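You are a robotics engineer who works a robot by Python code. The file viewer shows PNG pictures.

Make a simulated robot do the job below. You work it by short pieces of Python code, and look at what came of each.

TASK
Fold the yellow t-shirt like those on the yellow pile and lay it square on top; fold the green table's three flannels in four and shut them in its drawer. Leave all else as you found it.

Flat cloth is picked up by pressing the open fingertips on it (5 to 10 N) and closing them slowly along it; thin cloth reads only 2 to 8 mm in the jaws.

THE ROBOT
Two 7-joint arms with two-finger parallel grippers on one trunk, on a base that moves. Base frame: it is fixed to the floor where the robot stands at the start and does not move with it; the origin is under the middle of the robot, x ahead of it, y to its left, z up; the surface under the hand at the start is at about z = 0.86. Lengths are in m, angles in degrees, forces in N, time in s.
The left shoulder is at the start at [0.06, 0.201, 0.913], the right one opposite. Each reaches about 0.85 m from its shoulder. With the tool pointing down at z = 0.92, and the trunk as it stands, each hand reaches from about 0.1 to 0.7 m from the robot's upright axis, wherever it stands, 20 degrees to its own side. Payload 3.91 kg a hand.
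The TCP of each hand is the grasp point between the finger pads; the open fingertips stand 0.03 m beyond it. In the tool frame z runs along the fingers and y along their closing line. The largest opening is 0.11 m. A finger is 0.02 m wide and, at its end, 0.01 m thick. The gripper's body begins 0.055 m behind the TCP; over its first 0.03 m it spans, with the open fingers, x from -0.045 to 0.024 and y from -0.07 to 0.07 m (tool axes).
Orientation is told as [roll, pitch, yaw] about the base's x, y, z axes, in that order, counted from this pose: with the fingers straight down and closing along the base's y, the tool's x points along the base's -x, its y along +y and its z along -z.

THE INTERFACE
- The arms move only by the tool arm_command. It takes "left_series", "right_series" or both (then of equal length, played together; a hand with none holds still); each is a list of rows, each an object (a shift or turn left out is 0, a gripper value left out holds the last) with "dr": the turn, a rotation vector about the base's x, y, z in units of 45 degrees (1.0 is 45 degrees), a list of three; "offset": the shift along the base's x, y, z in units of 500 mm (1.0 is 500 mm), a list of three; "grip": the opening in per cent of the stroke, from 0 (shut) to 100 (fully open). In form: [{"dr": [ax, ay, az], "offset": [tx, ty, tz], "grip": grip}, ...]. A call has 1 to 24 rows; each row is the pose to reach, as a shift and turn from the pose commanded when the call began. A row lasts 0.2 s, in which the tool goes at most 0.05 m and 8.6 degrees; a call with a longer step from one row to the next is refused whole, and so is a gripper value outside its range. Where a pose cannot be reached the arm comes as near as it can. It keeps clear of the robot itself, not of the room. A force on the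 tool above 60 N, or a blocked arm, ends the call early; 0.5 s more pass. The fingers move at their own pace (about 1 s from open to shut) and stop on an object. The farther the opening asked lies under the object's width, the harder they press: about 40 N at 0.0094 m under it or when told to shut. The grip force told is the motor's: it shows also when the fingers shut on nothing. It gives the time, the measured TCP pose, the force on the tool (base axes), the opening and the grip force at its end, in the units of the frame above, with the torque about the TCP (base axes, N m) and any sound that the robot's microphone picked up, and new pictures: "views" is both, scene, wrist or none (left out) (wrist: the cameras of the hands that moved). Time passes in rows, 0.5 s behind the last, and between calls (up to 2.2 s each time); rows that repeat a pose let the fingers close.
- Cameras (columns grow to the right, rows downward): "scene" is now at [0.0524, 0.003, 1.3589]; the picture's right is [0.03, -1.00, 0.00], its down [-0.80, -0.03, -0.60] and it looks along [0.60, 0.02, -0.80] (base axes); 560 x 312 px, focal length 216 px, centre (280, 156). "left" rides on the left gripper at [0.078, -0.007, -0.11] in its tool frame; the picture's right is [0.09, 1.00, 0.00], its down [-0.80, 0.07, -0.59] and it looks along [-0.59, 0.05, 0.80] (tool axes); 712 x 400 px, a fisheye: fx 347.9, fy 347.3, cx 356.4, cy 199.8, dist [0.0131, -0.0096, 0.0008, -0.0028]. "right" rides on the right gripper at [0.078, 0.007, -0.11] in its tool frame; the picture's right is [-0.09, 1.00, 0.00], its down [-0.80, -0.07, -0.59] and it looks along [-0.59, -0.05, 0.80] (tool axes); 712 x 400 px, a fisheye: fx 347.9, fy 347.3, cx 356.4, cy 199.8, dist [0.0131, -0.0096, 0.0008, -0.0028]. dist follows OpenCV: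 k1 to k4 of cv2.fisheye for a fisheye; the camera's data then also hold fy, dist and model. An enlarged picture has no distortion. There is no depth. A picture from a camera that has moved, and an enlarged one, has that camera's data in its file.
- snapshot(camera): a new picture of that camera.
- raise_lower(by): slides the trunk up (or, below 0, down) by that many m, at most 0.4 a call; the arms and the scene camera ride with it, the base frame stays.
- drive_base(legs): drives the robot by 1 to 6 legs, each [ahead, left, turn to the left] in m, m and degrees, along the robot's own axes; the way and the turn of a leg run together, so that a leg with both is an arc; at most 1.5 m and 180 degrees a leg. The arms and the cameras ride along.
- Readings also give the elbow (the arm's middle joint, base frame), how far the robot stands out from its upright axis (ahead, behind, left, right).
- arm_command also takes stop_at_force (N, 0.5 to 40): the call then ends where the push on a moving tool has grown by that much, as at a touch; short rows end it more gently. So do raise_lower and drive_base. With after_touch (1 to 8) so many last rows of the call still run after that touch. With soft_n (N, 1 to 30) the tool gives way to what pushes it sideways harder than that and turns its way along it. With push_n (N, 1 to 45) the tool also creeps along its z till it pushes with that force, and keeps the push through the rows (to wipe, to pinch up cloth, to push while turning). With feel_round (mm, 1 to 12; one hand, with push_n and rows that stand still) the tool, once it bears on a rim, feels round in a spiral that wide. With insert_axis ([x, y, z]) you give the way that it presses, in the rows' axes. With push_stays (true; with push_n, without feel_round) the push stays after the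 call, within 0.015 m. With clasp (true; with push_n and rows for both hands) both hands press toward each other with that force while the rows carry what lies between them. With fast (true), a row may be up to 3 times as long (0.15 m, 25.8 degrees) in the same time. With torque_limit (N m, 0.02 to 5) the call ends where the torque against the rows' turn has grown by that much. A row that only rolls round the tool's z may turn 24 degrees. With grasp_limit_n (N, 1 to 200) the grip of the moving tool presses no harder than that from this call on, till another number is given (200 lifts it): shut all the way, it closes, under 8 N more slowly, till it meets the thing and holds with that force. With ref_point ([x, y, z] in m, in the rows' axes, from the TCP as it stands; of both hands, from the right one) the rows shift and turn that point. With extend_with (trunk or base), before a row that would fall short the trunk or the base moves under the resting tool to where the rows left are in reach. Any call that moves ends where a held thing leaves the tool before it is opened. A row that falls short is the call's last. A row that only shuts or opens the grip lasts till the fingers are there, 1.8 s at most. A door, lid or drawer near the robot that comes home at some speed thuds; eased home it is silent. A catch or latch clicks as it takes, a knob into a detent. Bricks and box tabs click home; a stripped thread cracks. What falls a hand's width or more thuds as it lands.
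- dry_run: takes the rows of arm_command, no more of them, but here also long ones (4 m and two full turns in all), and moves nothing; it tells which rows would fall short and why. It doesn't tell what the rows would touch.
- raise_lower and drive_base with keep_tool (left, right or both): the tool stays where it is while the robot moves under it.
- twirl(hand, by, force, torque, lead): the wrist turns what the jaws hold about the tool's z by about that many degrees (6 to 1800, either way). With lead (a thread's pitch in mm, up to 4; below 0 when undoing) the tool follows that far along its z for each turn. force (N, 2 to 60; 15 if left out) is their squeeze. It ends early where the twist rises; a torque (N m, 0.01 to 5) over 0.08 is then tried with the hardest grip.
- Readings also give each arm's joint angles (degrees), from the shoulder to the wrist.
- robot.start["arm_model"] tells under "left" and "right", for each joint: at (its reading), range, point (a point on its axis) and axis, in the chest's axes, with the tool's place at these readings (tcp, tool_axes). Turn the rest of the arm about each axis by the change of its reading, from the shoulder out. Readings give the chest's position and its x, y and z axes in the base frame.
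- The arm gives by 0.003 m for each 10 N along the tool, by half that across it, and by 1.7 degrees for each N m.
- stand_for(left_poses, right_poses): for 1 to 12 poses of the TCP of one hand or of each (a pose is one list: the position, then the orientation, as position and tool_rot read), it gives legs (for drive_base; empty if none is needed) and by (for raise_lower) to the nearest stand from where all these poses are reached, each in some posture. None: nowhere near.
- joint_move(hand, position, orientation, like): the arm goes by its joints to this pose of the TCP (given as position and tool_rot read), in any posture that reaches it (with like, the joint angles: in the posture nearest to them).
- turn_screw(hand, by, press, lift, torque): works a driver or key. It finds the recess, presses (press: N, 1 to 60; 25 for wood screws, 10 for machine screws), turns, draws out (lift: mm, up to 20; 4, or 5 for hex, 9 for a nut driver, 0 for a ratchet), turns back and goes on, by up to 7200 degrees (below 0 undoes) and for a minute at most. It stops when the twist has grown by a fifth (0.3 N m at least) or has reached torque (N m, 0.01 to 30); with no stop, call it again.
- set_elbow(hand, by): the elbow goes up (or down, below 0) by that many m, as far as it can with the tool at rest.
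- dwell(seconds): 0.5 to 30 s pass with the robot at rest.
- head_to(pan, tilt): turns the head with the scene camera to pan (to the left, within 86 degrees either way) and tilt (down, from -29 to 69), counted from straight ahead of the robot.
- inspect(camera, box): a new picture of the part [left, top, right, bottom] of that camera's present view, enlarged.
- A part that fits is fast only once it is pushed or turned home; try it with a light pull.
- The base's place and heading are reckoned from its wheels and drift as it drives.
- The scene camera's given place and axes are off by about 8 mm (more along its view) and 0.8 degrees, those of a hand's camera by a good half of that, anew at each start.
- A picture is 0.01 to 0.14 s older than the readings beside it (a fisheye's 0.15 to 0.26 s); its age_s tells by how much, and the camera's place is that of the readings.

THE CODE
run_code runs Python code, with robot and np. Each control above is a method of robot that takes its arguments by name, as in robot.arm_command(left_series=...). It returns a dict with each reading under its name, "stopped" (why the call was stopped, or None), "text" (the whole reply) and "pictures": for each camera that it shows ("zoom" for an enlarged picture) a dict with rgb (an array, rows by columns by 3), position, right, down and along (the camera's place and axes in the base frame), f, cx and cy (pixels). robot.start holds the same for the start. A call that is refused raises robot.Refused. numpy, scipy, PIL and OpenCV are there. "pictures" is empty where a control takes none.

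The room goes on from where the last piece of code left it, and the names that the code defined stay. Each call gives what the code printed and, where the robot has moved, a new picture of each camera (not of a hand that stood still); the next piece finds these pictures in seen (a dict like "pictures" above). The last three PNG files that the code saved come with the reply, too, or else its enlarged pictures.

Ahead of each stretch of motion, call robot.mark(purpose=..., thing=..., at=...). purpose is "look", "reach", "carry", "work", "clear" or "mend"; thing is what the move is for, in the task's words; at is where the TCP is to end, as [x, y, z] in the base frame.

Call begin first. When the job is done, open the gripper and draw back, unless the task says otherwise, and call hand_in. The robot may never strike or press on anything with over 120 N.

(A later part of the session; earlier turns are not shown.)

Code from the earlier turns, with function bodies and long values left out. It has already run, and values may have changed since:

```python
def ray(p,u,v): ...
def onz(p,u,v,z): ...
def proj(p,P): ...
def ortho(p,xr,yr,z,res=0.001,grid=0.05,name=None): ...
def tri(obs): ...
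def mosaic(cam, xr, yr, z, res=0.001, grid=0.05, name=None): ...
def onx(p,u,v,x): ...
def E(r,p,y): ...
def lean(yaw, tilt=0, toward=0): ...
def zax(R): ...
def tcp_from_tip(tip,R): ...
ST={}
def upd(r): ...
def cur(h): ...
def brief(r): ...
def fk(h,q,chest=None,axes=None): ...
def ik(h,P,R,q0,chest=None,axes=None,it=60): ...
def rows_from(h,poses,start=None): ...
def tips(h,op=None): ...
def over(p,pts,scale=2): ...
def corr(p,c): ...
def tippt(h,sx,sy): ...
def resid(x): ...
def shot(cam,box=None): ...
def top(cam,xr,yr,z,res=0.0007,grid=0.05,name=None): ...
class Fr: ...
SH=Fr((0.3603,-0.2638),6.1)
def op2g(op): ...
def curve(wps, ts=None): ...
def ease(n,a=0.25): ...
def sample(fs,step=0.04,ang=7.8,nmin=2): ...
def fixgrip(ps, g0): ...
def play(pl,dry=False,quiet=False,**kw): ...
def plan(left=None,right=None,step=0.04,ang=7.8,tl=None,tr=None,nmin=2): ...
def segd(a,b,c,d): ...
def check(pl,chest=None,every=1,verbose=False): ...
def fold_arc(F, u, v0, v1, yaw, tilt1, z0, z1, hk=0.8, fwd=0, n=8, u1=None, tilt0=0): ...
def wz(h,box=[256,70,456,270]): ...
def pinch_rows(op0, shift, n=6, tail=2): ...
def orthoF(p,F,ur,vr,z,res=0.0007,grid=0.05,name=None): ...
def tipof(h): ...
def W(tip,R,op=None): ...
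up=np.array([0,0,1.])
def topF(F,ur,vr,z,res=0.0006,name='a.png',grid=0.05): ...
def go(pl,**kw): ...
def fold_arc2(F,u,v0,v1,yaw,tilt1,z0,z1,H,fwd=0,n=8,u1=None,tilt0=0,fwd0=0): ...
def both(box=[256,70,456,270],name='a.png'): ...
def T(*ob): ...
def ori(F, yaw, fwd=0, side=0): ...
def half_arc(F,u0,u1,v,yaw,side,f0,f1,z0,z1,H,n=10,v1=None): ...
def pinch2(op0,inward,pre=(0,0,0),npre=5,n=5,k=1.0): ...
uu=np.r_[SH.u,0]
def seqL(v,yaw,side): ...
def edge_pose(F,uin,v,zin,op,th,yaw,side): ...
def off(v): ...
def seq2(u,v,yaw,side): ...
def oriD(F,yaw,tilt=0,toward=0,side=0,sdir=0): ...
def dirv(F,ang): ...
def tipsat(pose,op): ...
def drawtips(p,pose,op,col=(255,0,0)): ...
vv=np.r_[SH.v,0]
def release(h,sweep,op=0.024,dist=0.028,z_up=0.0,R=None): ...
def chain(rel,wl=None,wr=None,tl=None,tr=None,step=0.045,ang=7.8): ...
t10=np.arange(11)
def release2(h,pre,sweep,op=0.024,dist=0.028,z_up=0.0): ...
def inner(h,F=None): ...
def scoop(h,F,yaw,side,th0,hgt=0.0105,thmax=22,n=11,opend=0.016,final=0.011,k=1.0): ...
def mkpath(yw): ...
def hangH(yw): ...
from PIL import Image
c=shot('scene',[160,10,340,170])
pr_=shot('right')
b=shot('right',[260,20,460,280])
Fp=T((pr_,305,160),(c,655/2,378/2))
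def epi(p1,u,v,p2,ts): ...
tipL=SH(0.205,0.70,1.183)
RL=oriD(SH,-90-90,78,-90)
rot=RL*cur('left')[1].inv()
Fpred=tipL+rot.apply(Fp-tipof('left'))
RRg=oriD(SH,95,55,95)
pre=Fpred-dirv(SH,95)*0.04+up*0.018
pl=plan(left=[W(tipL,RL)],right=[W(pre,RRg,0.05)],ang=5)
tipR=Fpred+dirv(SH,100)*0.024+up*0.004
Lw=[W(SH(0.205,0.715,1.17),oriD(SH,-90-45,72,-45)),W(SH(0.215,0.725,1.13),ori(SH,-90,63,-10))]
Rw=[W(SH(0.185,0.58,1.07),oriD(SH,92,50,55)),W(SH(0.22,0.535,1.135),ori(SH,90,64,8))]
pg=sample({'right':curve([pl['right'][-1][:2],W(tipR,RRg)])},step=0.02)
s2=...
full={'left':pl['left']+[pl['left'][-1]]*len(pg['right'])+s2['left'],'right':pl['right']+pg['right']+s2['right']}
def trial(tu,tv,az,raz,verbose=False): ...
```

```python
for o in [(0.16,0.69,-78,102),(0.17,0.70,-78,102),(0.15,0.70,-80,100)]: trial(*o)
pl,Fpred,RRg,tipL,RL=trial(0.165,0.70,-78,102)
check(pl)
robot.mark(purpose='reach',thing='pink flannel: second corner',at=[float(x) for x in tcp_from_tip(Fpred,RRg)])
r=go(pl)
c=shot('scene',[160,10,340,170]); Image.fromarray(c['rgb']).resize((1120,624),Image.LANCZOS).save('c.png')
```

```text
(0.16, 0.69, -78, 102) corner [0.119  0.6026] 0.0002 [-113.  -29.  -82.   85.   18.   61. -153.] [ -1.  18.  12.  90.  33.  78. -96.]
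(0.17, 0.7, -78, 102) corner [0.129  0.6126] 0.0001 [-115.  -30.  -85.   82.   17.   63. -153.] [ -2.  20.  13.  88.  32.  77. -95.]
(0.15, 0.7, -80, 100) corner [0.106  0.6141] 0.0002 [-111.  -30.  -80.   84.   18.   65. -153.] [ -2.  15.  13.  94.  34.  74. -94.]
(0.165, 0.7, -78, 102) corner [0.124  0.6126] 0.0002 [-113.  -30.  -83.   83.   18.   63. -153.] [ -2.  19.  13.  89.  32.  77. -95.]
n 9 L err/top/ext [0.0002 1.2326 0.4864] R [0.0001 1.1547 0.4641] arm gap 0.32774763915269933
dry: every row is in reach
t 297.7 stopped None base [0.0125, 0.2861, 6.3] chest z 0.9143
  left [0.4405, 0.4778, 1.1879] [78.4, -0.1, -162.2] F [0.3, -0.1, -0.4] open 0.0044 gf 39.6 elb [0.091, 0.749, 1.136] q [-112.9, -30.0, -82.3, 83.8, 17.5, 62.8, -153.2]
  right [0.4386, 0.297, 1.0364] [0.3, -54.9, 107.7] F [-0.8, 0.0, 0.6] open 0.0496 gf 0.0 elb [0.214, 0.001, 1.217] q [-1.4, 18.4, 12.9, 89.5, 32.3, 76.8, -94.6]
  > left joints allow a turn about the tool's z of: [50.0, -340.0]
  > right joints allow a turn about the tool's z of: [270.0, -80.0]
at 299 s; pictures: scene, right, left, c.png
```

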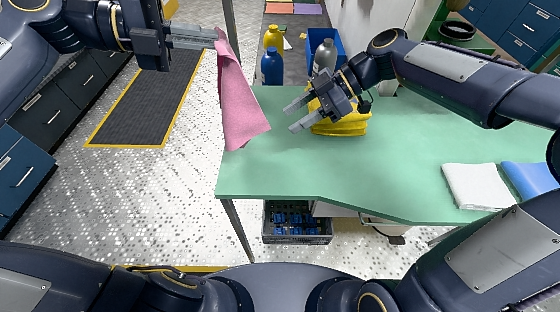

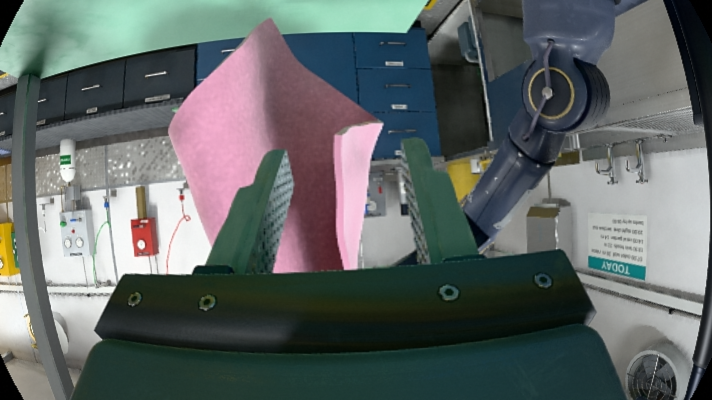

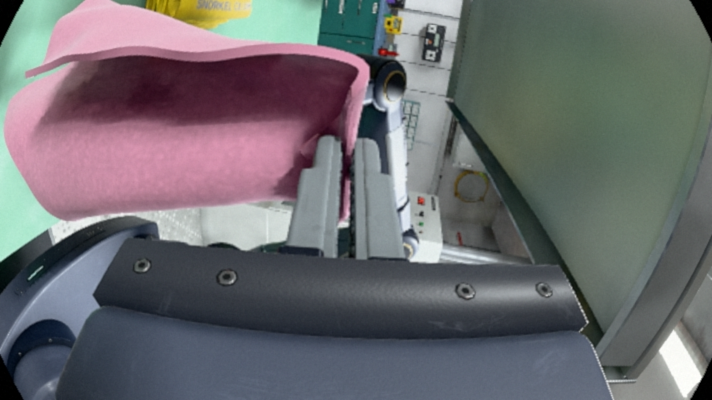

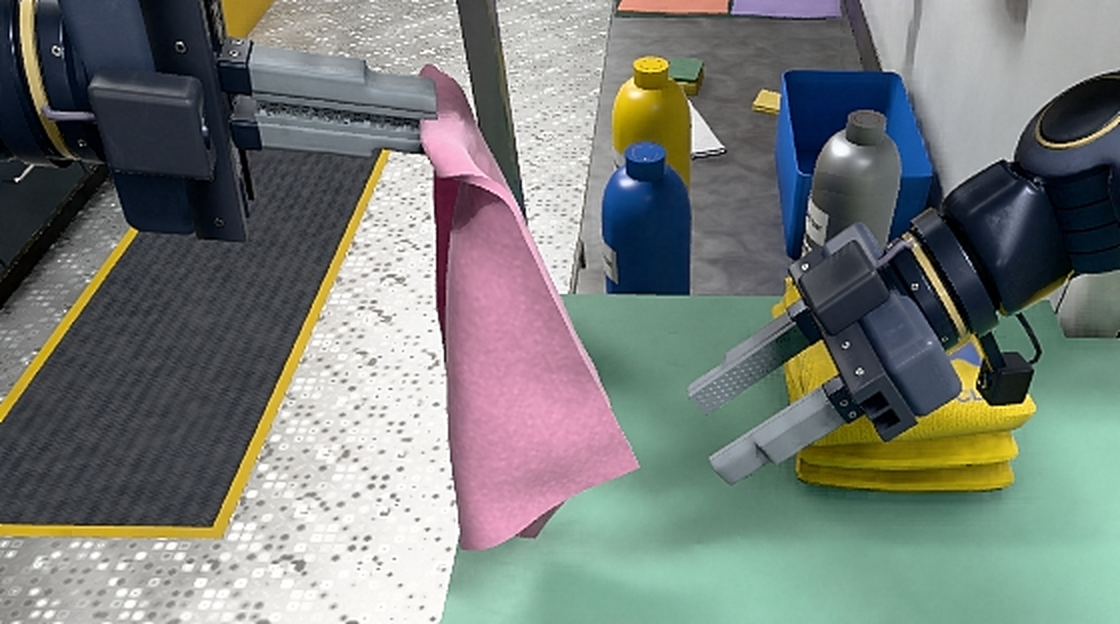

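```python
pr_=shot('right')
Fp=T((pr_,337,135),(c,638/2,467/2)); Fq=T((pr_,381,124),(c,468/2,547/2)); T((pr_,270,19),(c,533/2,538/2))
tipR=Fp+dirv(SH,108)*0.025+up*0.006
pg=plan(right=[W(tipR,RRg)],step=0.02)
Lw=[W(SH(0.18,0.715,1.17),oriD(SH,-90-42,72,-42)),W(SH(0.215,0.722,1.13),ori(SH,-90,63,-10))]
Rw=[W(SH(0.16,0.58,1.07),oriD(SH,96,50,58)),W(SH(0.215,0.537,1.135),ori(SH,90,64,8))]
s2=sample({'left':curve([cur('left')]+Lw,[0,1,2]),'right':curve([pg['right'][-1][:2]]+Rw,[0,1,2])},step=0.025,ang=6)
full={'left':[(cur('left')[0],cur('left')[1],None)]*len(pg['right'])+s2['left'],'right':pg['right']+s2['right']}
print([round(float(np.linalg.norm(l[0]+0.03*zax(l[1])-r_[0]-0.03*zax(r_[1]))),3) for l,r_ in zip(full['left'],full['right'])])
check(full,verbose=True,every=3); t=play(full,dry=True)
```

```text
[0.1278 0.6136] 0.9992 [array([ 1.9, -2.1]), array([-0.3, -1.3])]
[0.0799 0.7109] 0.9764 [array([-1.1,  1.1]), array([0.4, 1.1])]
[0.1715 0.6971] 0.8762 [array([-0.1,  0.1]), array([0. , 0.1])]
[0.206, 0.2, 0.196, 0.193, 0.193, 0.192, 0.19, 0.187, 0.184, 0.18, 0.177, 0.174, 0.172, 0.17, 0.169, 0.169, 0.169, 0.17, 0.172, 0.174, 0.177, 0.18, 0.183, 0.184, 0.185]
0 [0.    1.229 0.485 0.    1.153 0.461 0.321] [-113.  -30.  -83.   84.   17.   63. -153.] [ -2.  19.  13.  90.  32.  76. -94.]
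3 [0.    1.229 0.485 0.    1.142 0.451 0.283] [-113.  -30.  -83.   84.   17.   63. -153.] [ -7.  21.  15.  92.  33.  68. -92.]
6 [0.    1.231 0.479 0.    1.148 0.447 0.278] [-111.  -29.  -81.   85.   18.   61. -153.] [ -8.  20.  15.  93.  32.  66. -91.]
9 [0.    1.236 0.456 0.    1.178 0.438 0.28 ] [ -97.  -23.  -72.   91.   19.   52. -149.] [ -9.  13.  14.  95.  28.  60. -89.]
12 [0.    1.24  0.429 0.    1.207 0.429 0.278] [ -78.  -19.  -54.   98.   13.   41. -138.] [-12.   6.  13.  98.  20.  52. -85.]
15 [0.    1.243 0.408 0.    1.23  0.422 0.267] [ -59.  -16.  -34.  102.   -1.   32. -117.] [-16.   2.  13.  99.   4.  43. -74.]
18 [0.    1.242 0.398 0.    1.244 0.419 0.247] [-39. -13. -14. 105. -18.  28. -91.] [-20.   0.  16. 100. -26.  40. -54.]
21 [0.    1.238 0.396 0.    1.242 0.415 0.226] [-23.  -9.   4. 105. -38.  30. -62.] [-24.   2.  18. 101. -55.  42. -33.]
24 [0.    1.235 0.398 0.    1.237 0.413 0.216] [-20.  -7.   9. 105. -47.  34. -50.] [-25.   3.  19. 101. -66.  45. -26.]
n 25 L err/top/ext [0.0001 1.2435 0.4847] R [0.0002 1.2436 0.4609] arm gap 0.2163174500451989
dry: every row is in reach
at 299 s; pictures: scene
```

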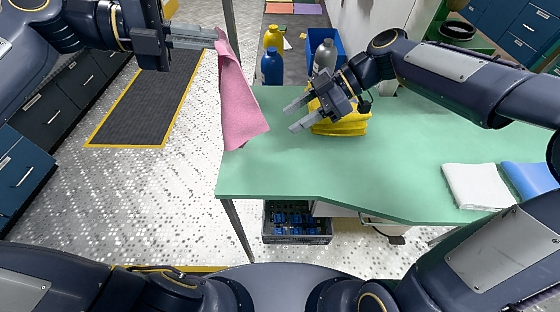

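```python
last=pg['right'][-1]
pl={'right':pg['right']+[(last[0],last[1],op2g(0.025)),(last[0],last[1],0.0),(last[0],last[1],0.0)]}
robot.mark(purpose='reach',thing='pink flannel: second corner',at=[float(x) for x in last[0]])
r=go(pl)
b=shot('right',[256,40,456,240]); Image.fromarray(b['rgb']).save('b.png')
if ST['right_opening']>0.0018:
    Lw=[W(SH(0.18,0.715,1.17),oriD(SH,-90-42,72,-42)),W(SH(0.215,0.720,1.13),ori(SH,-90,63,-10))]
    Rw=[W(SH(0.16,0.575,1.07),oriD(SH,96,50,58)),W(SH(0.215,0.530,1.135),ori(SH,90,64,8))]
    pl=plan(left=Lw,right=Rw,tl=[0,1,2],tr=[0,1,2],step=0.025,ang=6)
    robot.mark(purpose='work',thing='pink flannel: spread',at=list(map(float,Rw[-1][0])))
    r=go(pl)
c=shot('scene',[170,20,370,180]); Image.fromarray(c['rgb']).resize((1120,624),Image.LANCZOS).save('c.png')
```

```text
dry: every row is in reach
t 301.6 stopped None base [0.0125, 0.2861, 6.3] chest z 0.9143
  left [0.4409, 0.4775, 1.1881] [78.4, -0.1, -162.2] F [0.4, -0.1, -0.4] open 0.0044 gf 39.7 elb [0.092, 0.749, 1.136] q [-113.0, -30.0, -82.3, 83.8, 17.5, 62.8, -153.2]
  right [0.4194, 0.3595, 1.0226] [0.1, -55.1, 107.9] F [-0.8, -0.4, 0.1] open 0.0027 gf 39.9 elb [0.227, 0.017, 1.216] q [-7.4, 21.2, 15.7, 93.0, 32.8, 66.7, -91.2]
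  > right joints allow a turn about the tool's z of: [270.0, -150.0]
dry: every row is in reach
t 306.8 stopped None base [0.0125, 0.2861, 6.3] chest z 0.9137
  left [0.4707, 0.477, 1.1441] [63.2, -4.2, -92.9] F [-0.2, 0.0, -0.2] open 0.0044 gf 39.9 elb [0.005, 0.625, 1.223] q [-28.7, -6.5, 1.9, 104.4, -49.3, 35.1, -48.7]
  right [0.4917, 0.2789, 1.1491] [-64.3, -3.5, 103.5] F [-0.4, 0.5, -0.6] open 0.0027 gf 40.4 elb [0.118, -0.014, 1.233] q [-21.6, 1.7, 22.0, 101.5, -65.3, 44.1, -27.7]
  > left joints allow a turn about the tool's z of: [120.0, -220.0]
  > right joints allow a turn about the tool's z of: [200.0, -140.0]
at 308 s; pictures: scene, right, left, b.png, c.png
```

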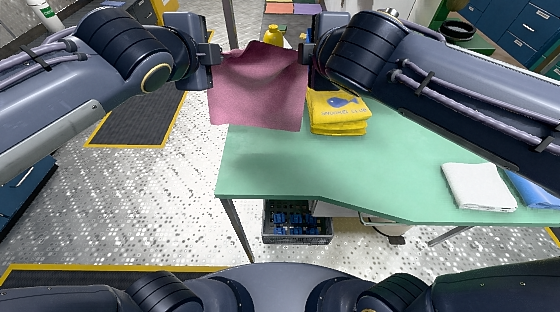

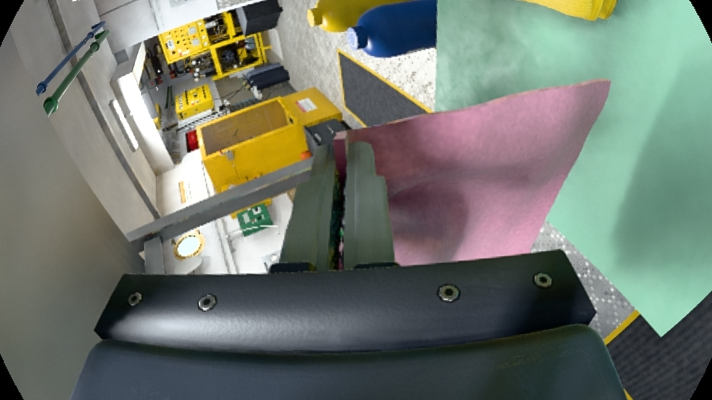

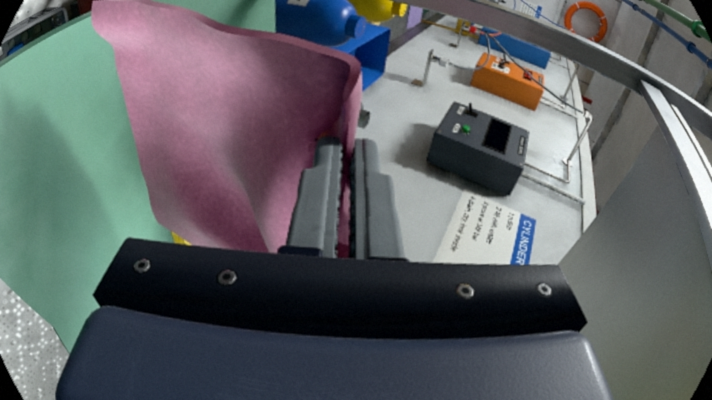

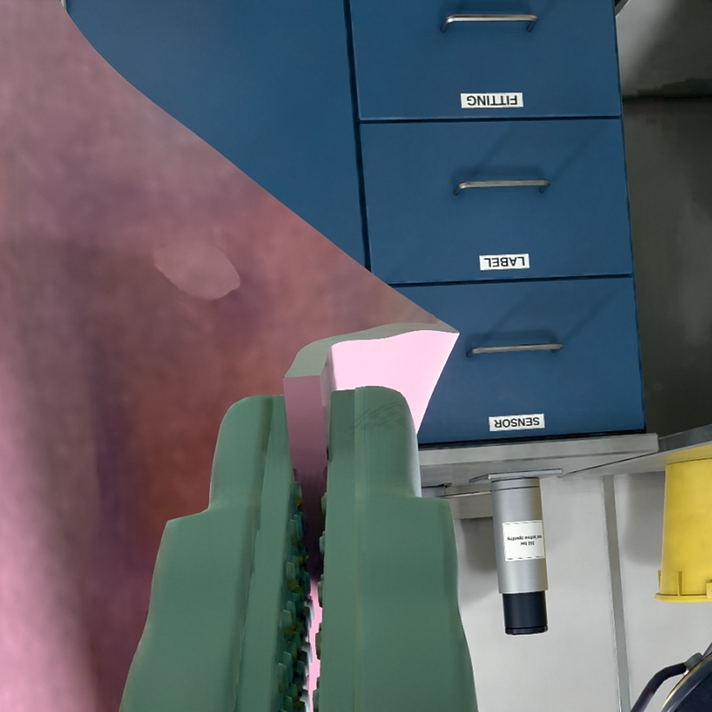

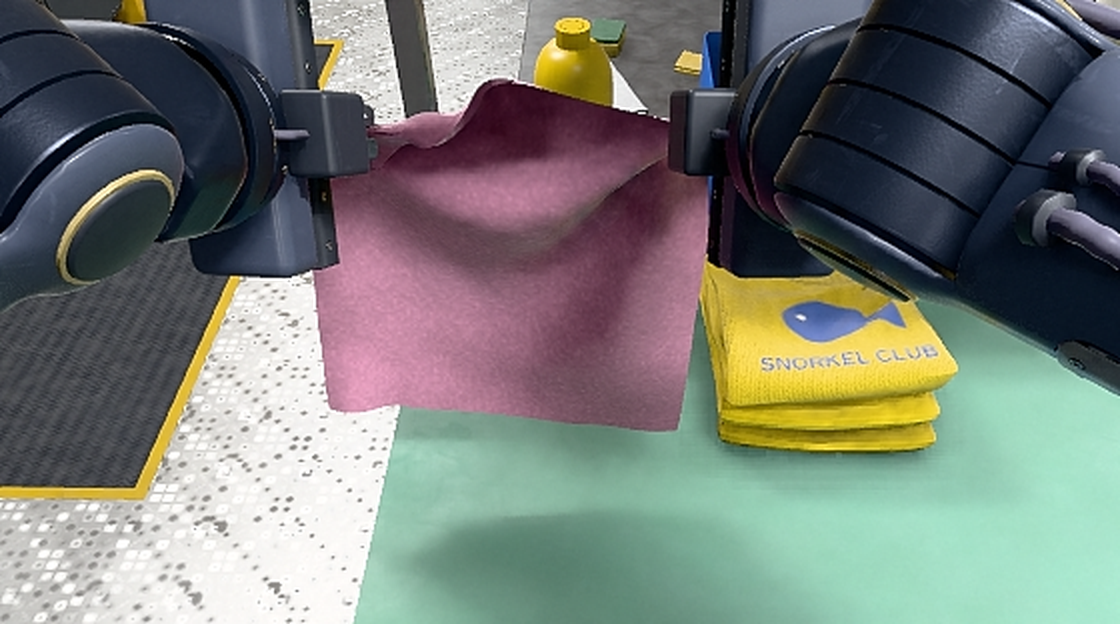

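```python
pr_=shot('right'); pl_=shot('left')
BR=T((c,679/2,430/2),(pr_,610,81)); BL=T((c,331/2,410/2),(pl_,93,8))
print(np.linalg.norm(BR-BL), SH.inv(tipof('left')),tipof('left')[2],SH.inv(tipof('right')),tipof('right')[2])
print('table left edge',[SH.inv(onz(c,np.array(x/2),np.array(y/2),0.861)) for x,y in((399,410),(357,620))],'pile corner',SH.inv(onz(c,np.array(718/2),np.array(443/2),0.865)))
a=shot('left',[40,0,400,260]); b=shot('right',[300,40,660,280])
Image.fromarray(np.hstack([a['rgb'],b['rgb']])).save('a.png')
```

```text
[0.2032 0.5316] 0.9174 [array([0.3, 0.4]), array([-0.7,  0.4])]
[0.2014 0.7787] 0.9386 [array([ 0.8, -0.9]), array([-2. , -0.9])]
0.24798957367751845 [0.2148 0.7197] 1.130609999036452 [0.215  0.5299] 1.136114493310642
table left edge [array([0.2795, 0.7583]), array([0.0746, 0.7554])] pile corner [0.2412 0.4948]
at 308 s; pictures: a.png
```

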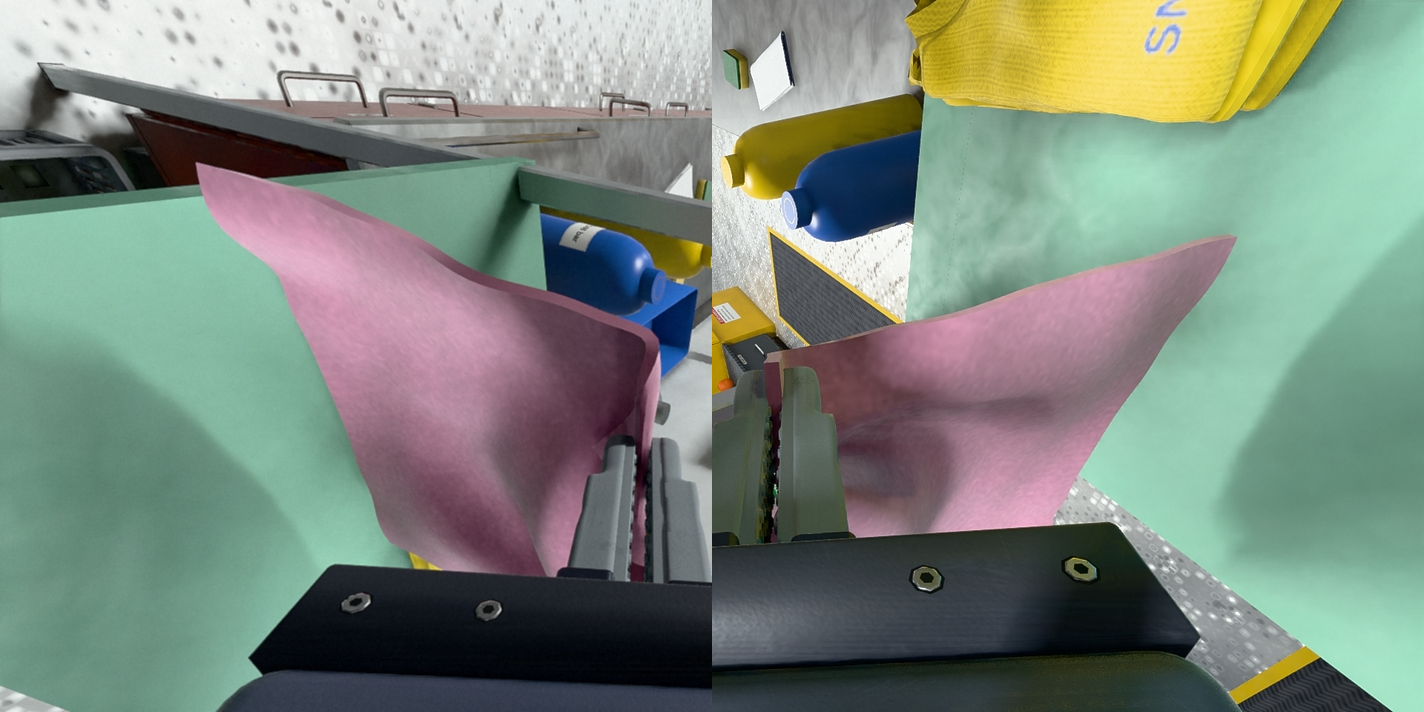

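```python
vl,vr=0.714,0.516
way=[(0.25,1.122,63),(0.282,1.11,62),(0.298,1.078,58),(0.26,1.035,49),(0.16,0.948,30),(0.095,0.895,18),(0.069,0.874,14)]
L=[W(SH(u,vl+dv,z),ori(SH,-90,th,-10)) for (u,z,th),dv in zip(way,[0.002,0,0,0,0,0,0])]
Rr=[W(SH(u-du,vr+dv,z+dz),ori(SH,90,th+e,8)) for (u,z,th),du,dz,e,dv in zip(way,[0,0,0,0.003,0.011,0.015,0.016],[0.020,0.025,0.026,0.022,0.012,0.003,0],[2,3,3,2,0,0,0],[0.005,0,0,0,0,0,0])]
tt=[0,1.1,2.1,3.1,4.5,7.3,9,9.9]
pl=plan(left=L,right=Rr,tl=tt,tr=tt,step=0.031,ang=6)
check(pl)
robot.mark(purpose='work',thing='pink flannel: lay it flat',at=list(map(float,L[-1][0])))
r=go(pl)
q=topF(SH,(-0.02,0.38),(0.42,0.84),0.864,res=0.0005)
```

```text
n 22 L err/top/ext [0.0002 1.2356 0.4368] R [0.0002 1.2408 0.4515] arm gap 0.22188567196092893
dry: every row is in reach
t 313.6 stopped None base [0.0125, 0.2861, 6.3] chest z 0.9137
  left [0.3455, 0.458, 0.9018] [14.3, -9.8, -86.0] F [-0.1, 0.1, 0.0] open 0.0044 gf 40.2 elb [0.039, 0.613, 1.231] q [-21.0, -0.3, 1.0, 124.8, -19.1, 47.5, -59.5]
  right [0.3516, 0.2498, 0.903] [-13.9, -7.5, 98.1] F [-0.1, 0.0, 0.3] open 0.0027 gf 40.2 elb [0.135, -0.009, 1.233] q [-13.9, 4.7, 22.3, 124.2, -25.9, 50.0, -40.8]
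  > left joints allow a turn about the tool's z of: [110.0, -230.0]
  > right joints allow a turn about the tool's z of: [210.0, -130.0]
at 314 s; pictures: scene, right, left, a.png
```

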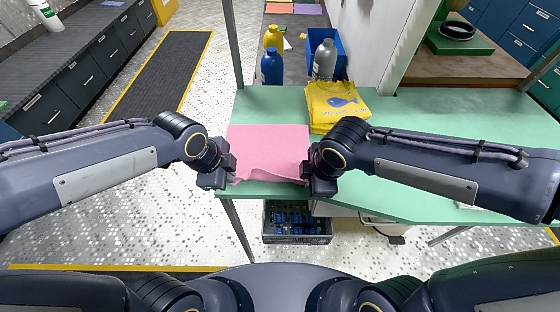

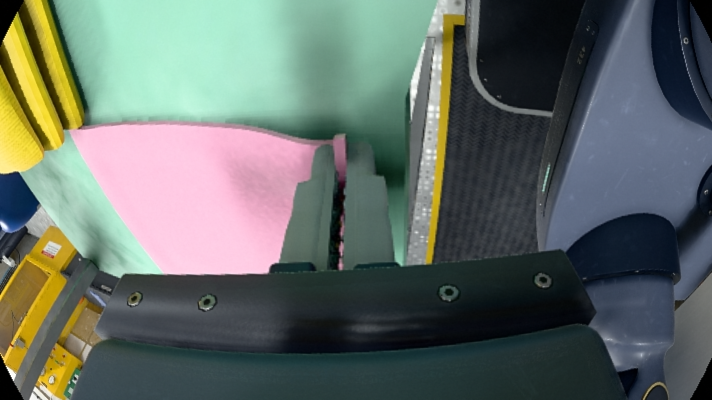

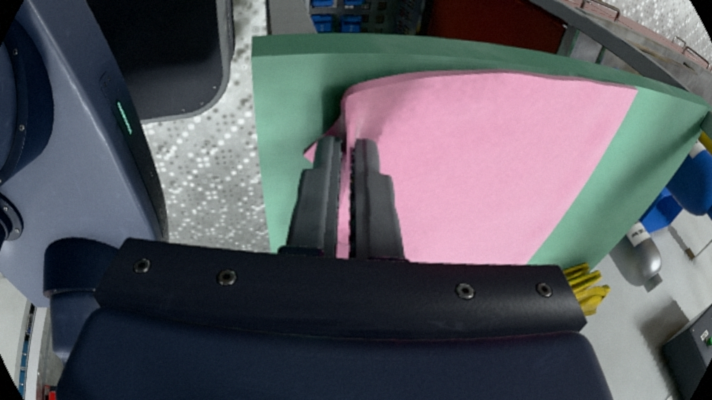

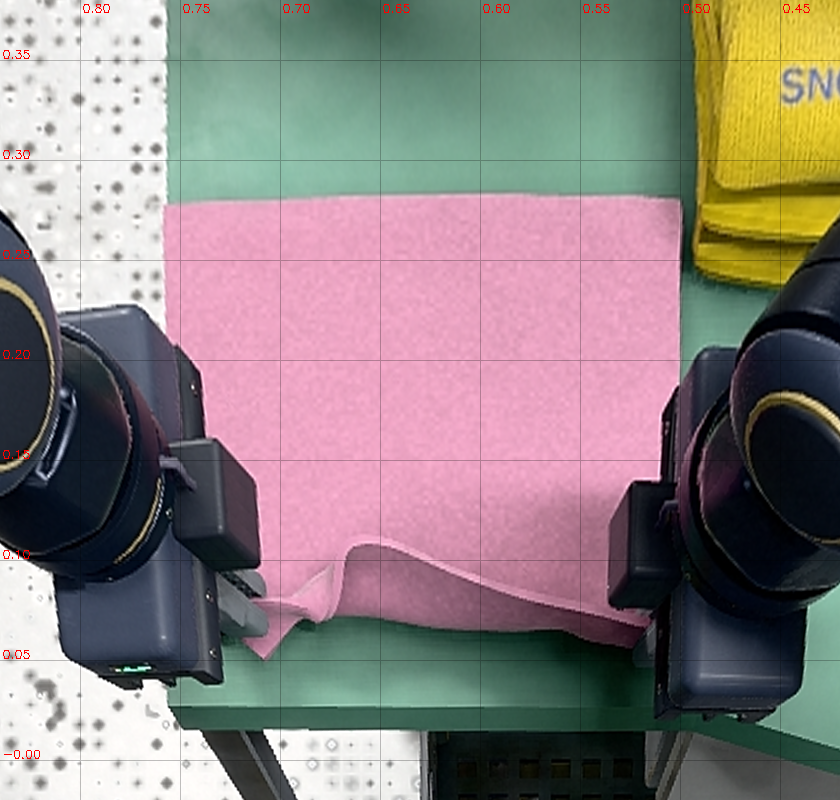

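```python
rel={'left':release('left',-uu*0.85+vv*0.45,dist=0.032,op=0.028),'right':release('right',-uu,dist=0.022)}
FG=Fr(SH(0.278,0.757,0),SH.yaw+0.5)
fr_c=FG.inv(SH(0.281,0.4995,0)); print(fr_c)
RL=ori(FG,-90,-2,-3);RR=ori(FG,90,-2,1)
gl=W(FG(-0.018,-0.021,0.873),RL,0.044); gr=W(FG(fr_c[0]-0.017,fr_c[1]+0.021,0.873),RR,0.044)
pl=chain(rel,[W(SH(0.08,0.735,0.945),ori(SH,-90,10,-6),0.044),W(FG(-0.03,-0.021,0.917),RL,0.044),gl],[W(SH(0.07,0.52,0.945),ori(SH,90,10,5),0.044),W(FG(fr_c[0]-0.03,fr_c[1]+0.024,0.917),RR,0.044),gr],tl=[0,0.25,0.85,1],tr=[0,0.25,0.85,1])
check(pl)
robot.mark(purpose='reach',thing='pink flannel: far corners',at=list(map(float,gl[0])))
r=go(pl)
a,b=both([206,20,506,320],'b.png'); q=topF(SH,(-0.02,0.38),(0.42,0.84),0.864,res=0.0005)
```

```text
[ 0.0008 -0.2575]
n 17 L err/top/ext [0.0001 1.1757 0.5393] R [0.0002 1.1761 0.5558] arm gap 0.21981194289431966
dry: every row is in reach
t 318.1 stopped None base [0.0125, 0.2861, 6.3] chest z 0.9137
  left [0.5419, 0.4972, 0.903] [-2.5, -2.9, -83.6] F [0.0, 0.0, 0.1] open 0.0411 gf 0.2 elb [0.249, 0.567, 1.18] q [-12.9, 37.9, -1.0, 70.4, -16.0, 78.2, -73.3]
  right [0.5689, 0.2809, 0.9022] [2.0, -1.1, 96.8] F [0.0, -0.4, 0.7] open 0.0408 gf 0.0 elb [0.332, 0.085, 1.156] q [-11.7, 44.8, 16.9, 65.7, -28.4, 82.3, -58.6]
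  > left joints allow a turn about the tool's z of: [110.0, -290.0]
  > right joints allow a turn about the tool's z of: [270.0, -120.0]
at 318 s; pictures: scene, right, left, b.png, a.png
```

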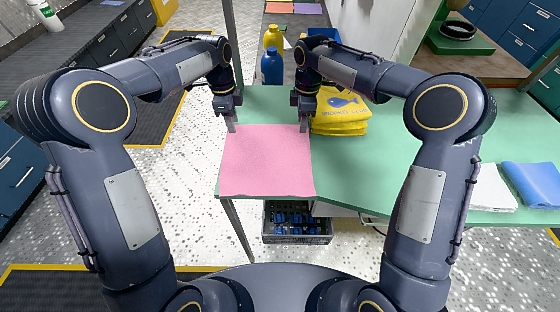

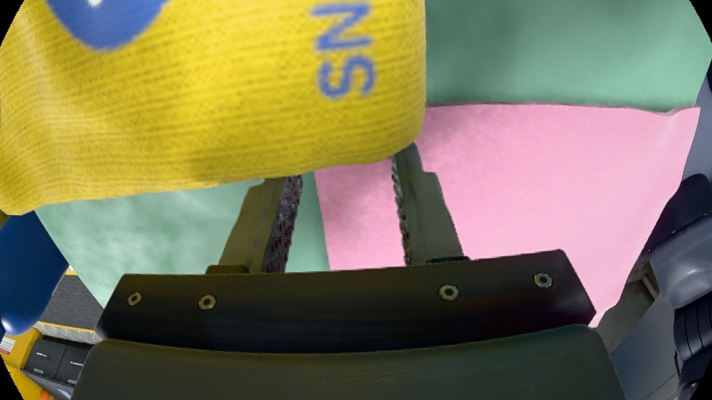

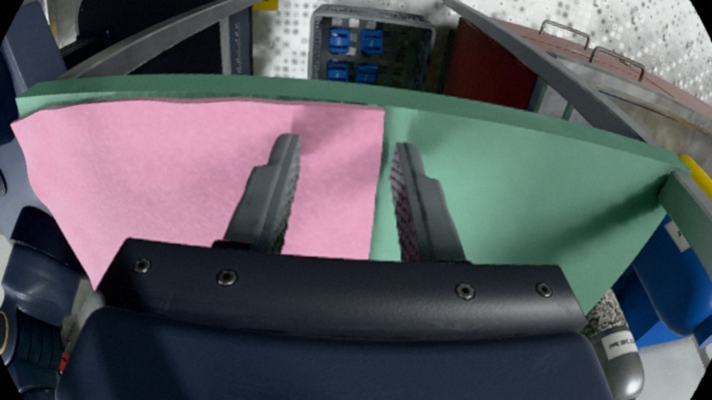

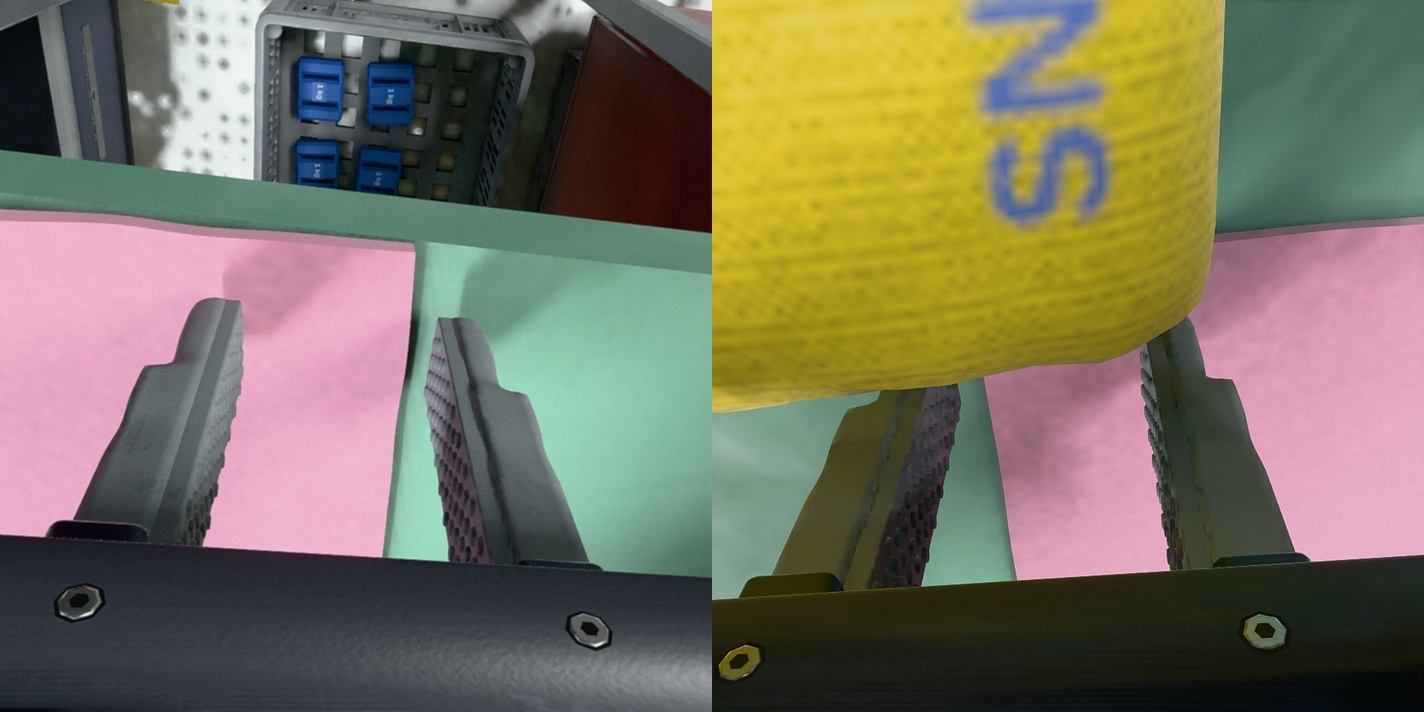

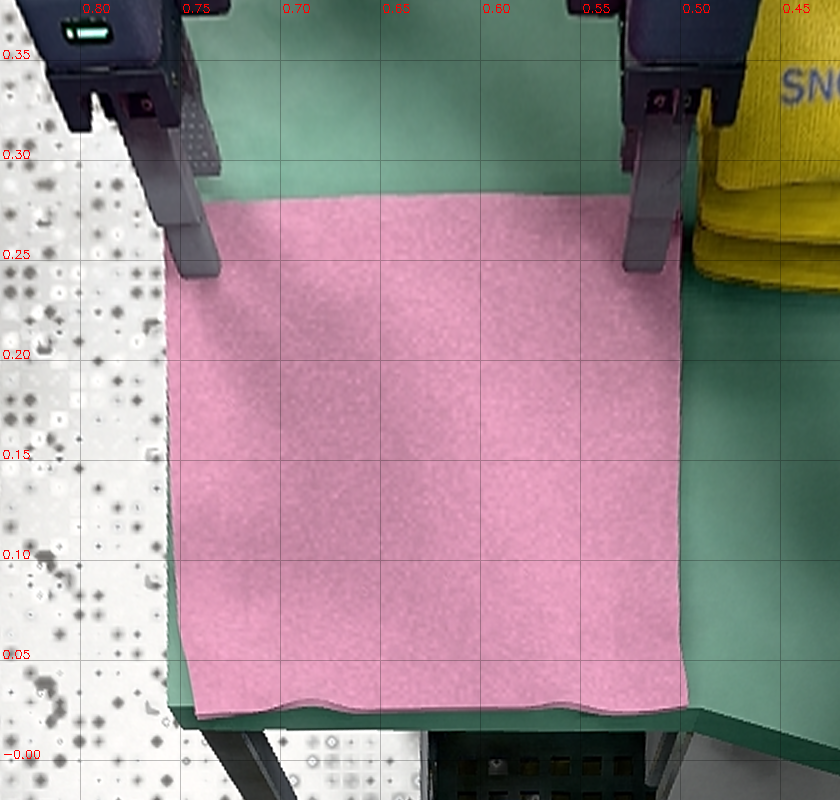

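```python
pl_=shot('left');pr_=shot('right')
for p,pts in((pl_,[(384,110),(377,190),(372,250),(13,123)]),(pr_,[(316,175),(322,225),(328,268),(699,107),(430,104)])):
    print([SH.inv(onz(p,np.array(x),np.array(y),0.8637)).round(4).tolist() for x,y in pts])
for h in('left','right'): print(h,[(SH.inv(x).round(4),round(x[2],4)) for x in inner(h)])
```

```text
[[0.275, 0.7567], [0.2778, 0.711], [0.281, 0.6647], [0.0179, 0.7401]]
[[0.2779, 0.5312], [0.2795, 0.5639], [0.2809, 0.5994], [0.0279, 0.4962], [0.2223, 0.4986]]
left [(array([0.2807, 0.7359]), np.float64(0.8722)), (array([0.2396, 0.7358]), np.float64(0.874))]
right [(array([0.2846, 0.5203]), np.float64(0.8715)), (array([0.2439, 0.5197]), np.float64(0.8729))]
at 318 s; pictures: none, as the robot has not moved
```

```python
fg=np.r_[FG.u,0]; fgv=np.r_[FG.v,0]
robot.mark(purpose='work',thing='pink flannel: pinch the far corners',at=list(map(float,cur('left')[0]-[0,0,0.009])))
r=brief(robot.arm_command(left_series=pinch2(0.0411,-fg,-0.002*fg-0.003*up,npre=4,n=7),right_series=pinch2(0.0408,-fg,-0.0045*fg+0.001*fgv-0.003*up,npre=4,n=7),push_n=8))
print(SH.inv(tipof('left')),SH.inv(tipof('right')),tipof('left')[2],tipof('right')[2])
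q=topF(SH,(-0.02,0.38),(0.42,0.84),0.864,res=0.0005)
```

```text
t 321.6 stopped None base [0.0125, 0.2861, 6.3] chest z 0.9138
  left [0.5225, 0.4945, 0.8928] [-2.1, -2.9, -83.6] F [1.6, 0.0, 7.8] open 0.0044 gf 40.0 elb [0.235, 0.571, 1.189] q [-13.1, 35.2, -1.0, 77.0, -16.4, 74.2, -72.0]
  right [0.5467, 0.2805, 0.8943] [1.5, -1.0, 96.3] F [0.3, -0.1, 8.7] open 0.0044 gf 39.4 elb [0.32, 0.077, 1.166] q [-11.7, 41.8, 16.9, 72.9, -28.3, 78.4, -55.7]
  > left joints allow a turn about the tool's z of: [110.0, -290.0]
  > right joints allow a turn about the tool's z of: [280.0, -130.0]
[0.2408 0.7352] [0.2424 0.5219] 0.8628585416684843 0.8643148478303095
at 322 s; pictures: scene, right, left, a.png
```

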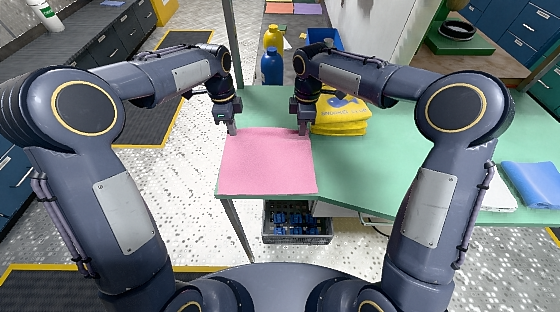

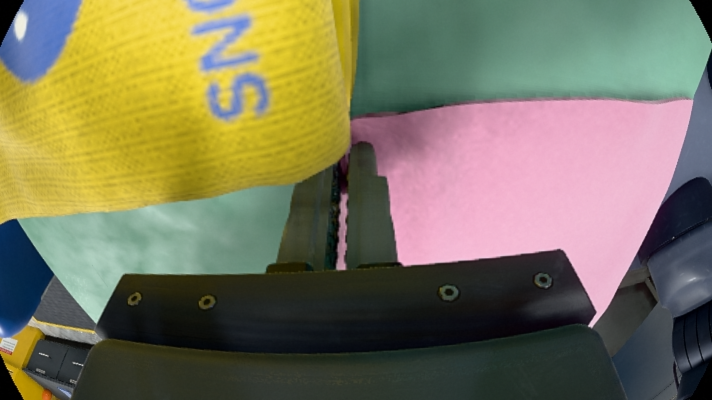

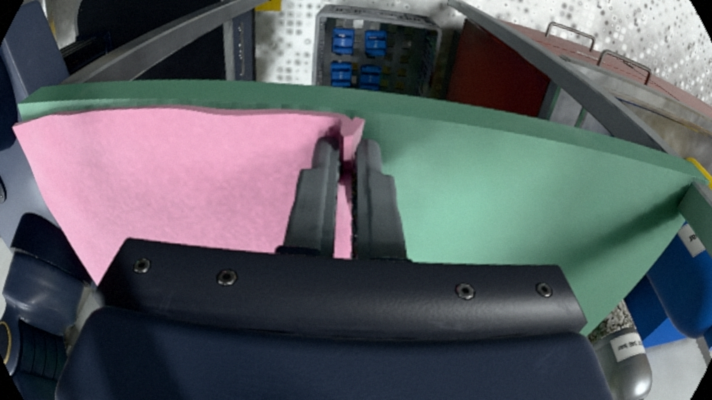

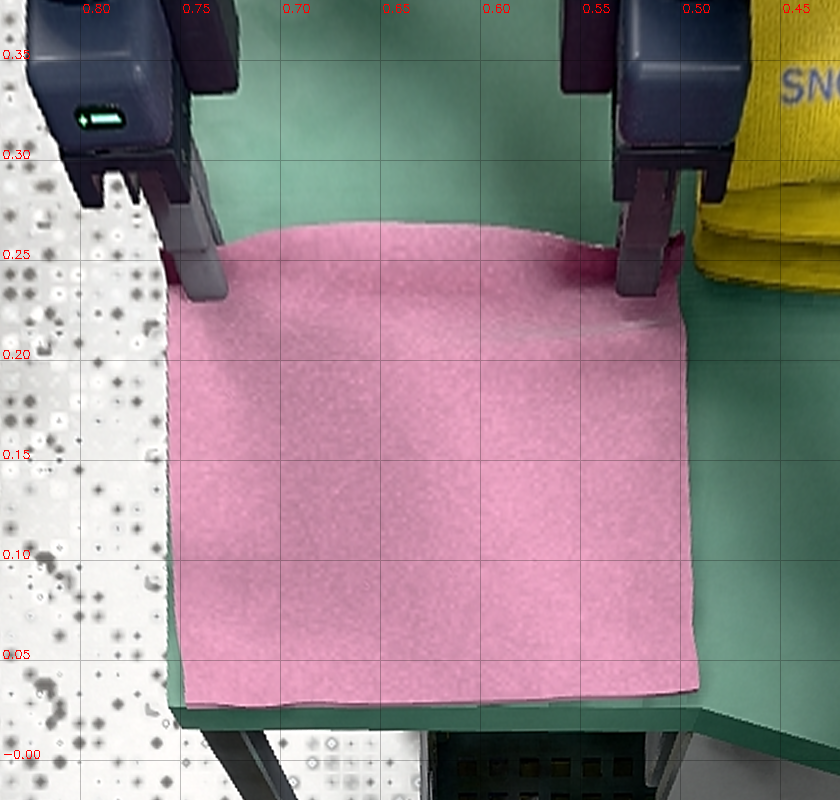

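```python
pl_=shot('left');pr_=shot('right')
nl=SH.inv(onz(pl_,np.array(14),np.array(126),0.8637)); nr=SH.inv(onz(pr_,np.array(692),np.array(99),0.8637)); print(nl,nr)
aL=half_arc(SH,0.2408,0.0535,0.7352,-88.5,-4,-2,18,0.864,0.877,0.064,v1=0.728); aR=half_arc(SH,0.2424,0.0615,0.5219,91.5,3,-2,18,0.864,0.877,0.064,v1=0.514)
pl=plan(left=aL,right=aR,tl=t10,tr=t10,step=0.024)
check(pl)
robot.mark(purpose='work',thing='pink flannel: first fold',at=list(map(float,aL[-1][0])))
r=go(pl)
Image.fromarray(np.hstack([orthoF(shot(h),SH,(-0.03,0.22),vr_,0.866,res=0.0004) for h,vr_ in(('left',(0.56,0.8)),('right',(0.46,0.68)))])).save('b.png')
q=topF(SH,(-0.03,0.25),(0.44,0.82),0.866,res=0.0005)
```

```text
[0.0181 0.7435] [0.0327 0.4911]
n 14 L err/top/ext [0.0001 1.1666 0.508 ] R [0.0002 1.168  0.5221] arm gap 0.221362288340155
dry: every row is in reach
t 325.0 stopped None base [0.0125, 0.2861, 6.3] chest z 0.9137
  left [0.3262, 0.4672, 0.9027] [17.7, -4.7, -83.9] F [0.3, -0.6, 0.1] open 0.0041 gf 40.1 elb [0.016, 0.618, 1.227] q [-22.4, -4.3, 4.2, 129.4, -28.4, 48.7, -48.1]
  right [0.3571, 0.2512, 0.903] [-17.8, -2.4, 98.6] F [-0.1, 0.9, 1.6] open 0.0044 gf 40.1 elb [0.143, -0.003, 1.233] q [-17.8, 6.4, 22.3, 124.5, -34.7, 51.5, -32.8]
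  > left joints allow a turn about the tool's z of: [120.0, -220.0]
  > right joints allow a turn about the tool's z of: [200.0, -140.0]
at 325 s; pictures: scene, right, left, b.png, a.png
```

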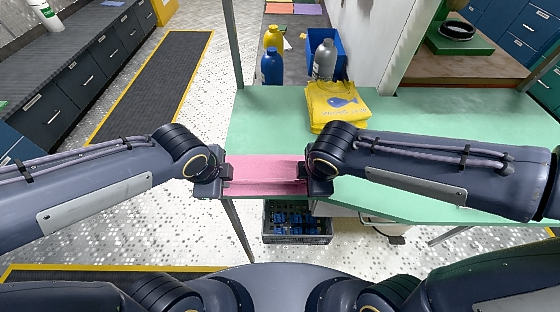

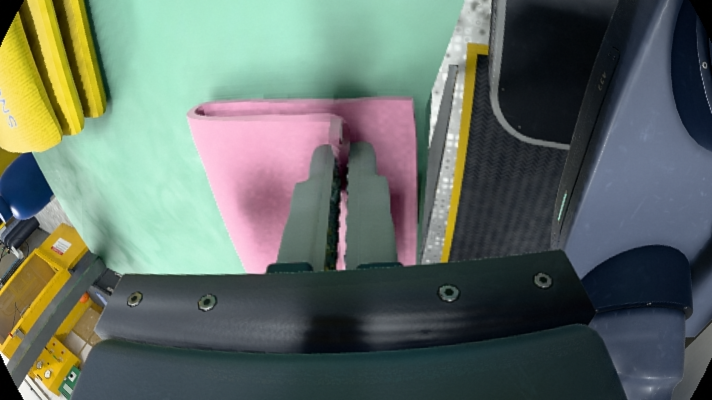

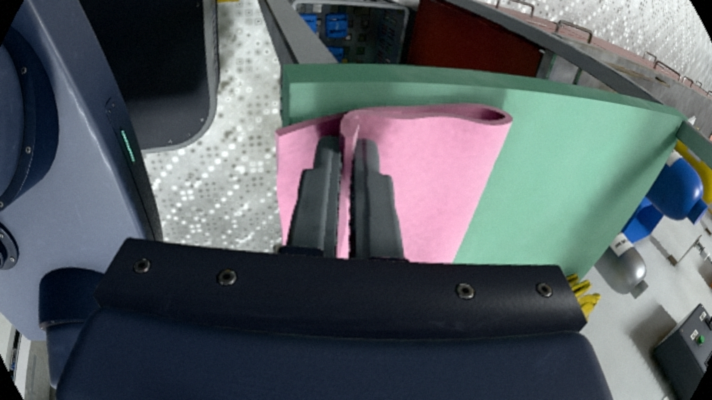

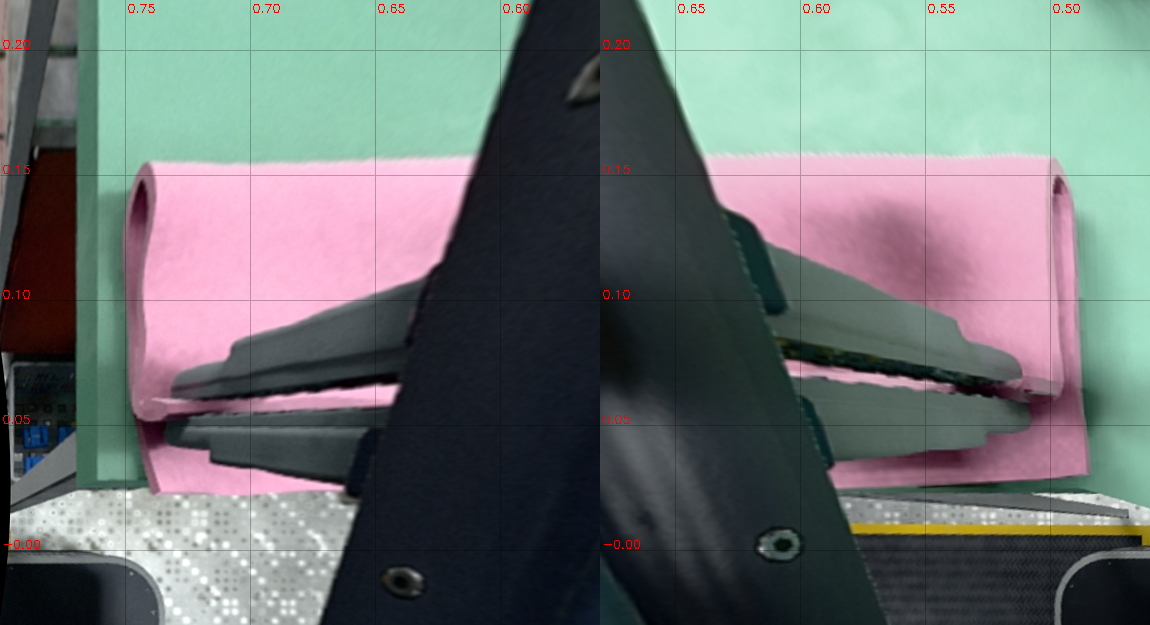

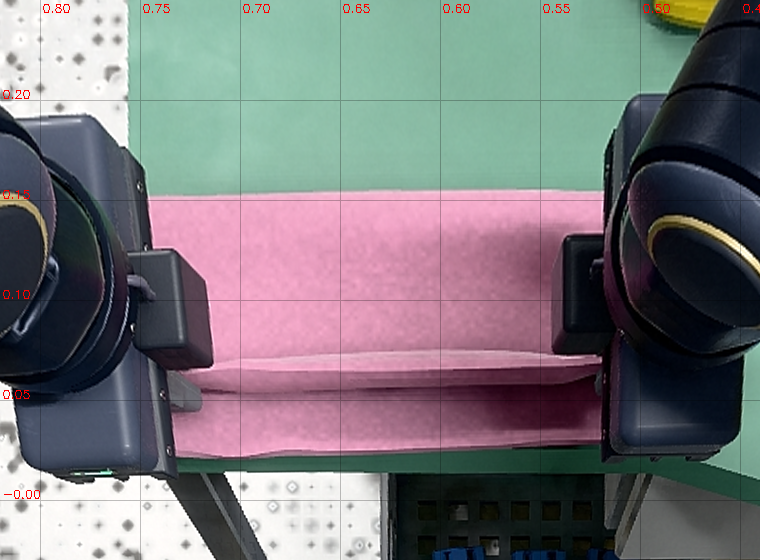

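```python
rel={'left':release('left',-uu,dist=0.024,z_up=0.002),'right':release('right',-uu,dist=0.024,z_up=0.002)}
pl=chain(rel,[W(SH(0.03,0.72,0.935),ori(SH,-72,10,-3),0.024),W(SH(0.085,0.66,0.965),ori(SH,-30,0,0),0.047)],[W(SH(0.03,0.48,0.94),ori(SH,86,12,3)),W(SH(0.03,0.26,0.96),ori(SH,50,10,0))],tl=[0,0.3,1],tr=[0,0.25,1])
check(pl)
robot.mark(purpose='clear',thing='pink flannel',at=list(map(float,pl['left'][-1][0])))
r=go(pl)
q=topF(SH,(-0.03,0.25),(0.44,0.82),0.866,res=0.0004)
```

```text
n 17 L err/top/ext [0.0002 1.1999 0.4416] R [0.0002 1.1914 0.3724] arm gap 0.2273805962388998
dry: every row is in reach
t 329.5 stopped None base [0.0125, 0.2861, 6.3] chest z 0.9137
  left [0.3744, 0.4013, 0.9949] [0.2, 0.6, -23.7] F [-0.3, 0.1, -0.3] open 0.0469 gf 0.1 elb [0.122, 0.58, 1.234] q [-27.0, 15.0, 10.5, 94.5, -18.7, 84.3, 11.7]
  right [0.3582, -0.002, 0.9884] [-7.8, -6.3, 56.9] F [0.1, -0.3, 0.7] open 0.0241 gf 0.0 elb [0.011, -0.024, 1.218] q [0.3, -16.9, -4.3, 110.5, -20.9, 75.0, -53.1]
  > left joints allow a turn about the tool's z of: [190.0, -170.0]
  > right joints allow a turn about the tool's z of: [300.0, -130.0]
at 330 s; pictures: scene, right, left, a.png
```

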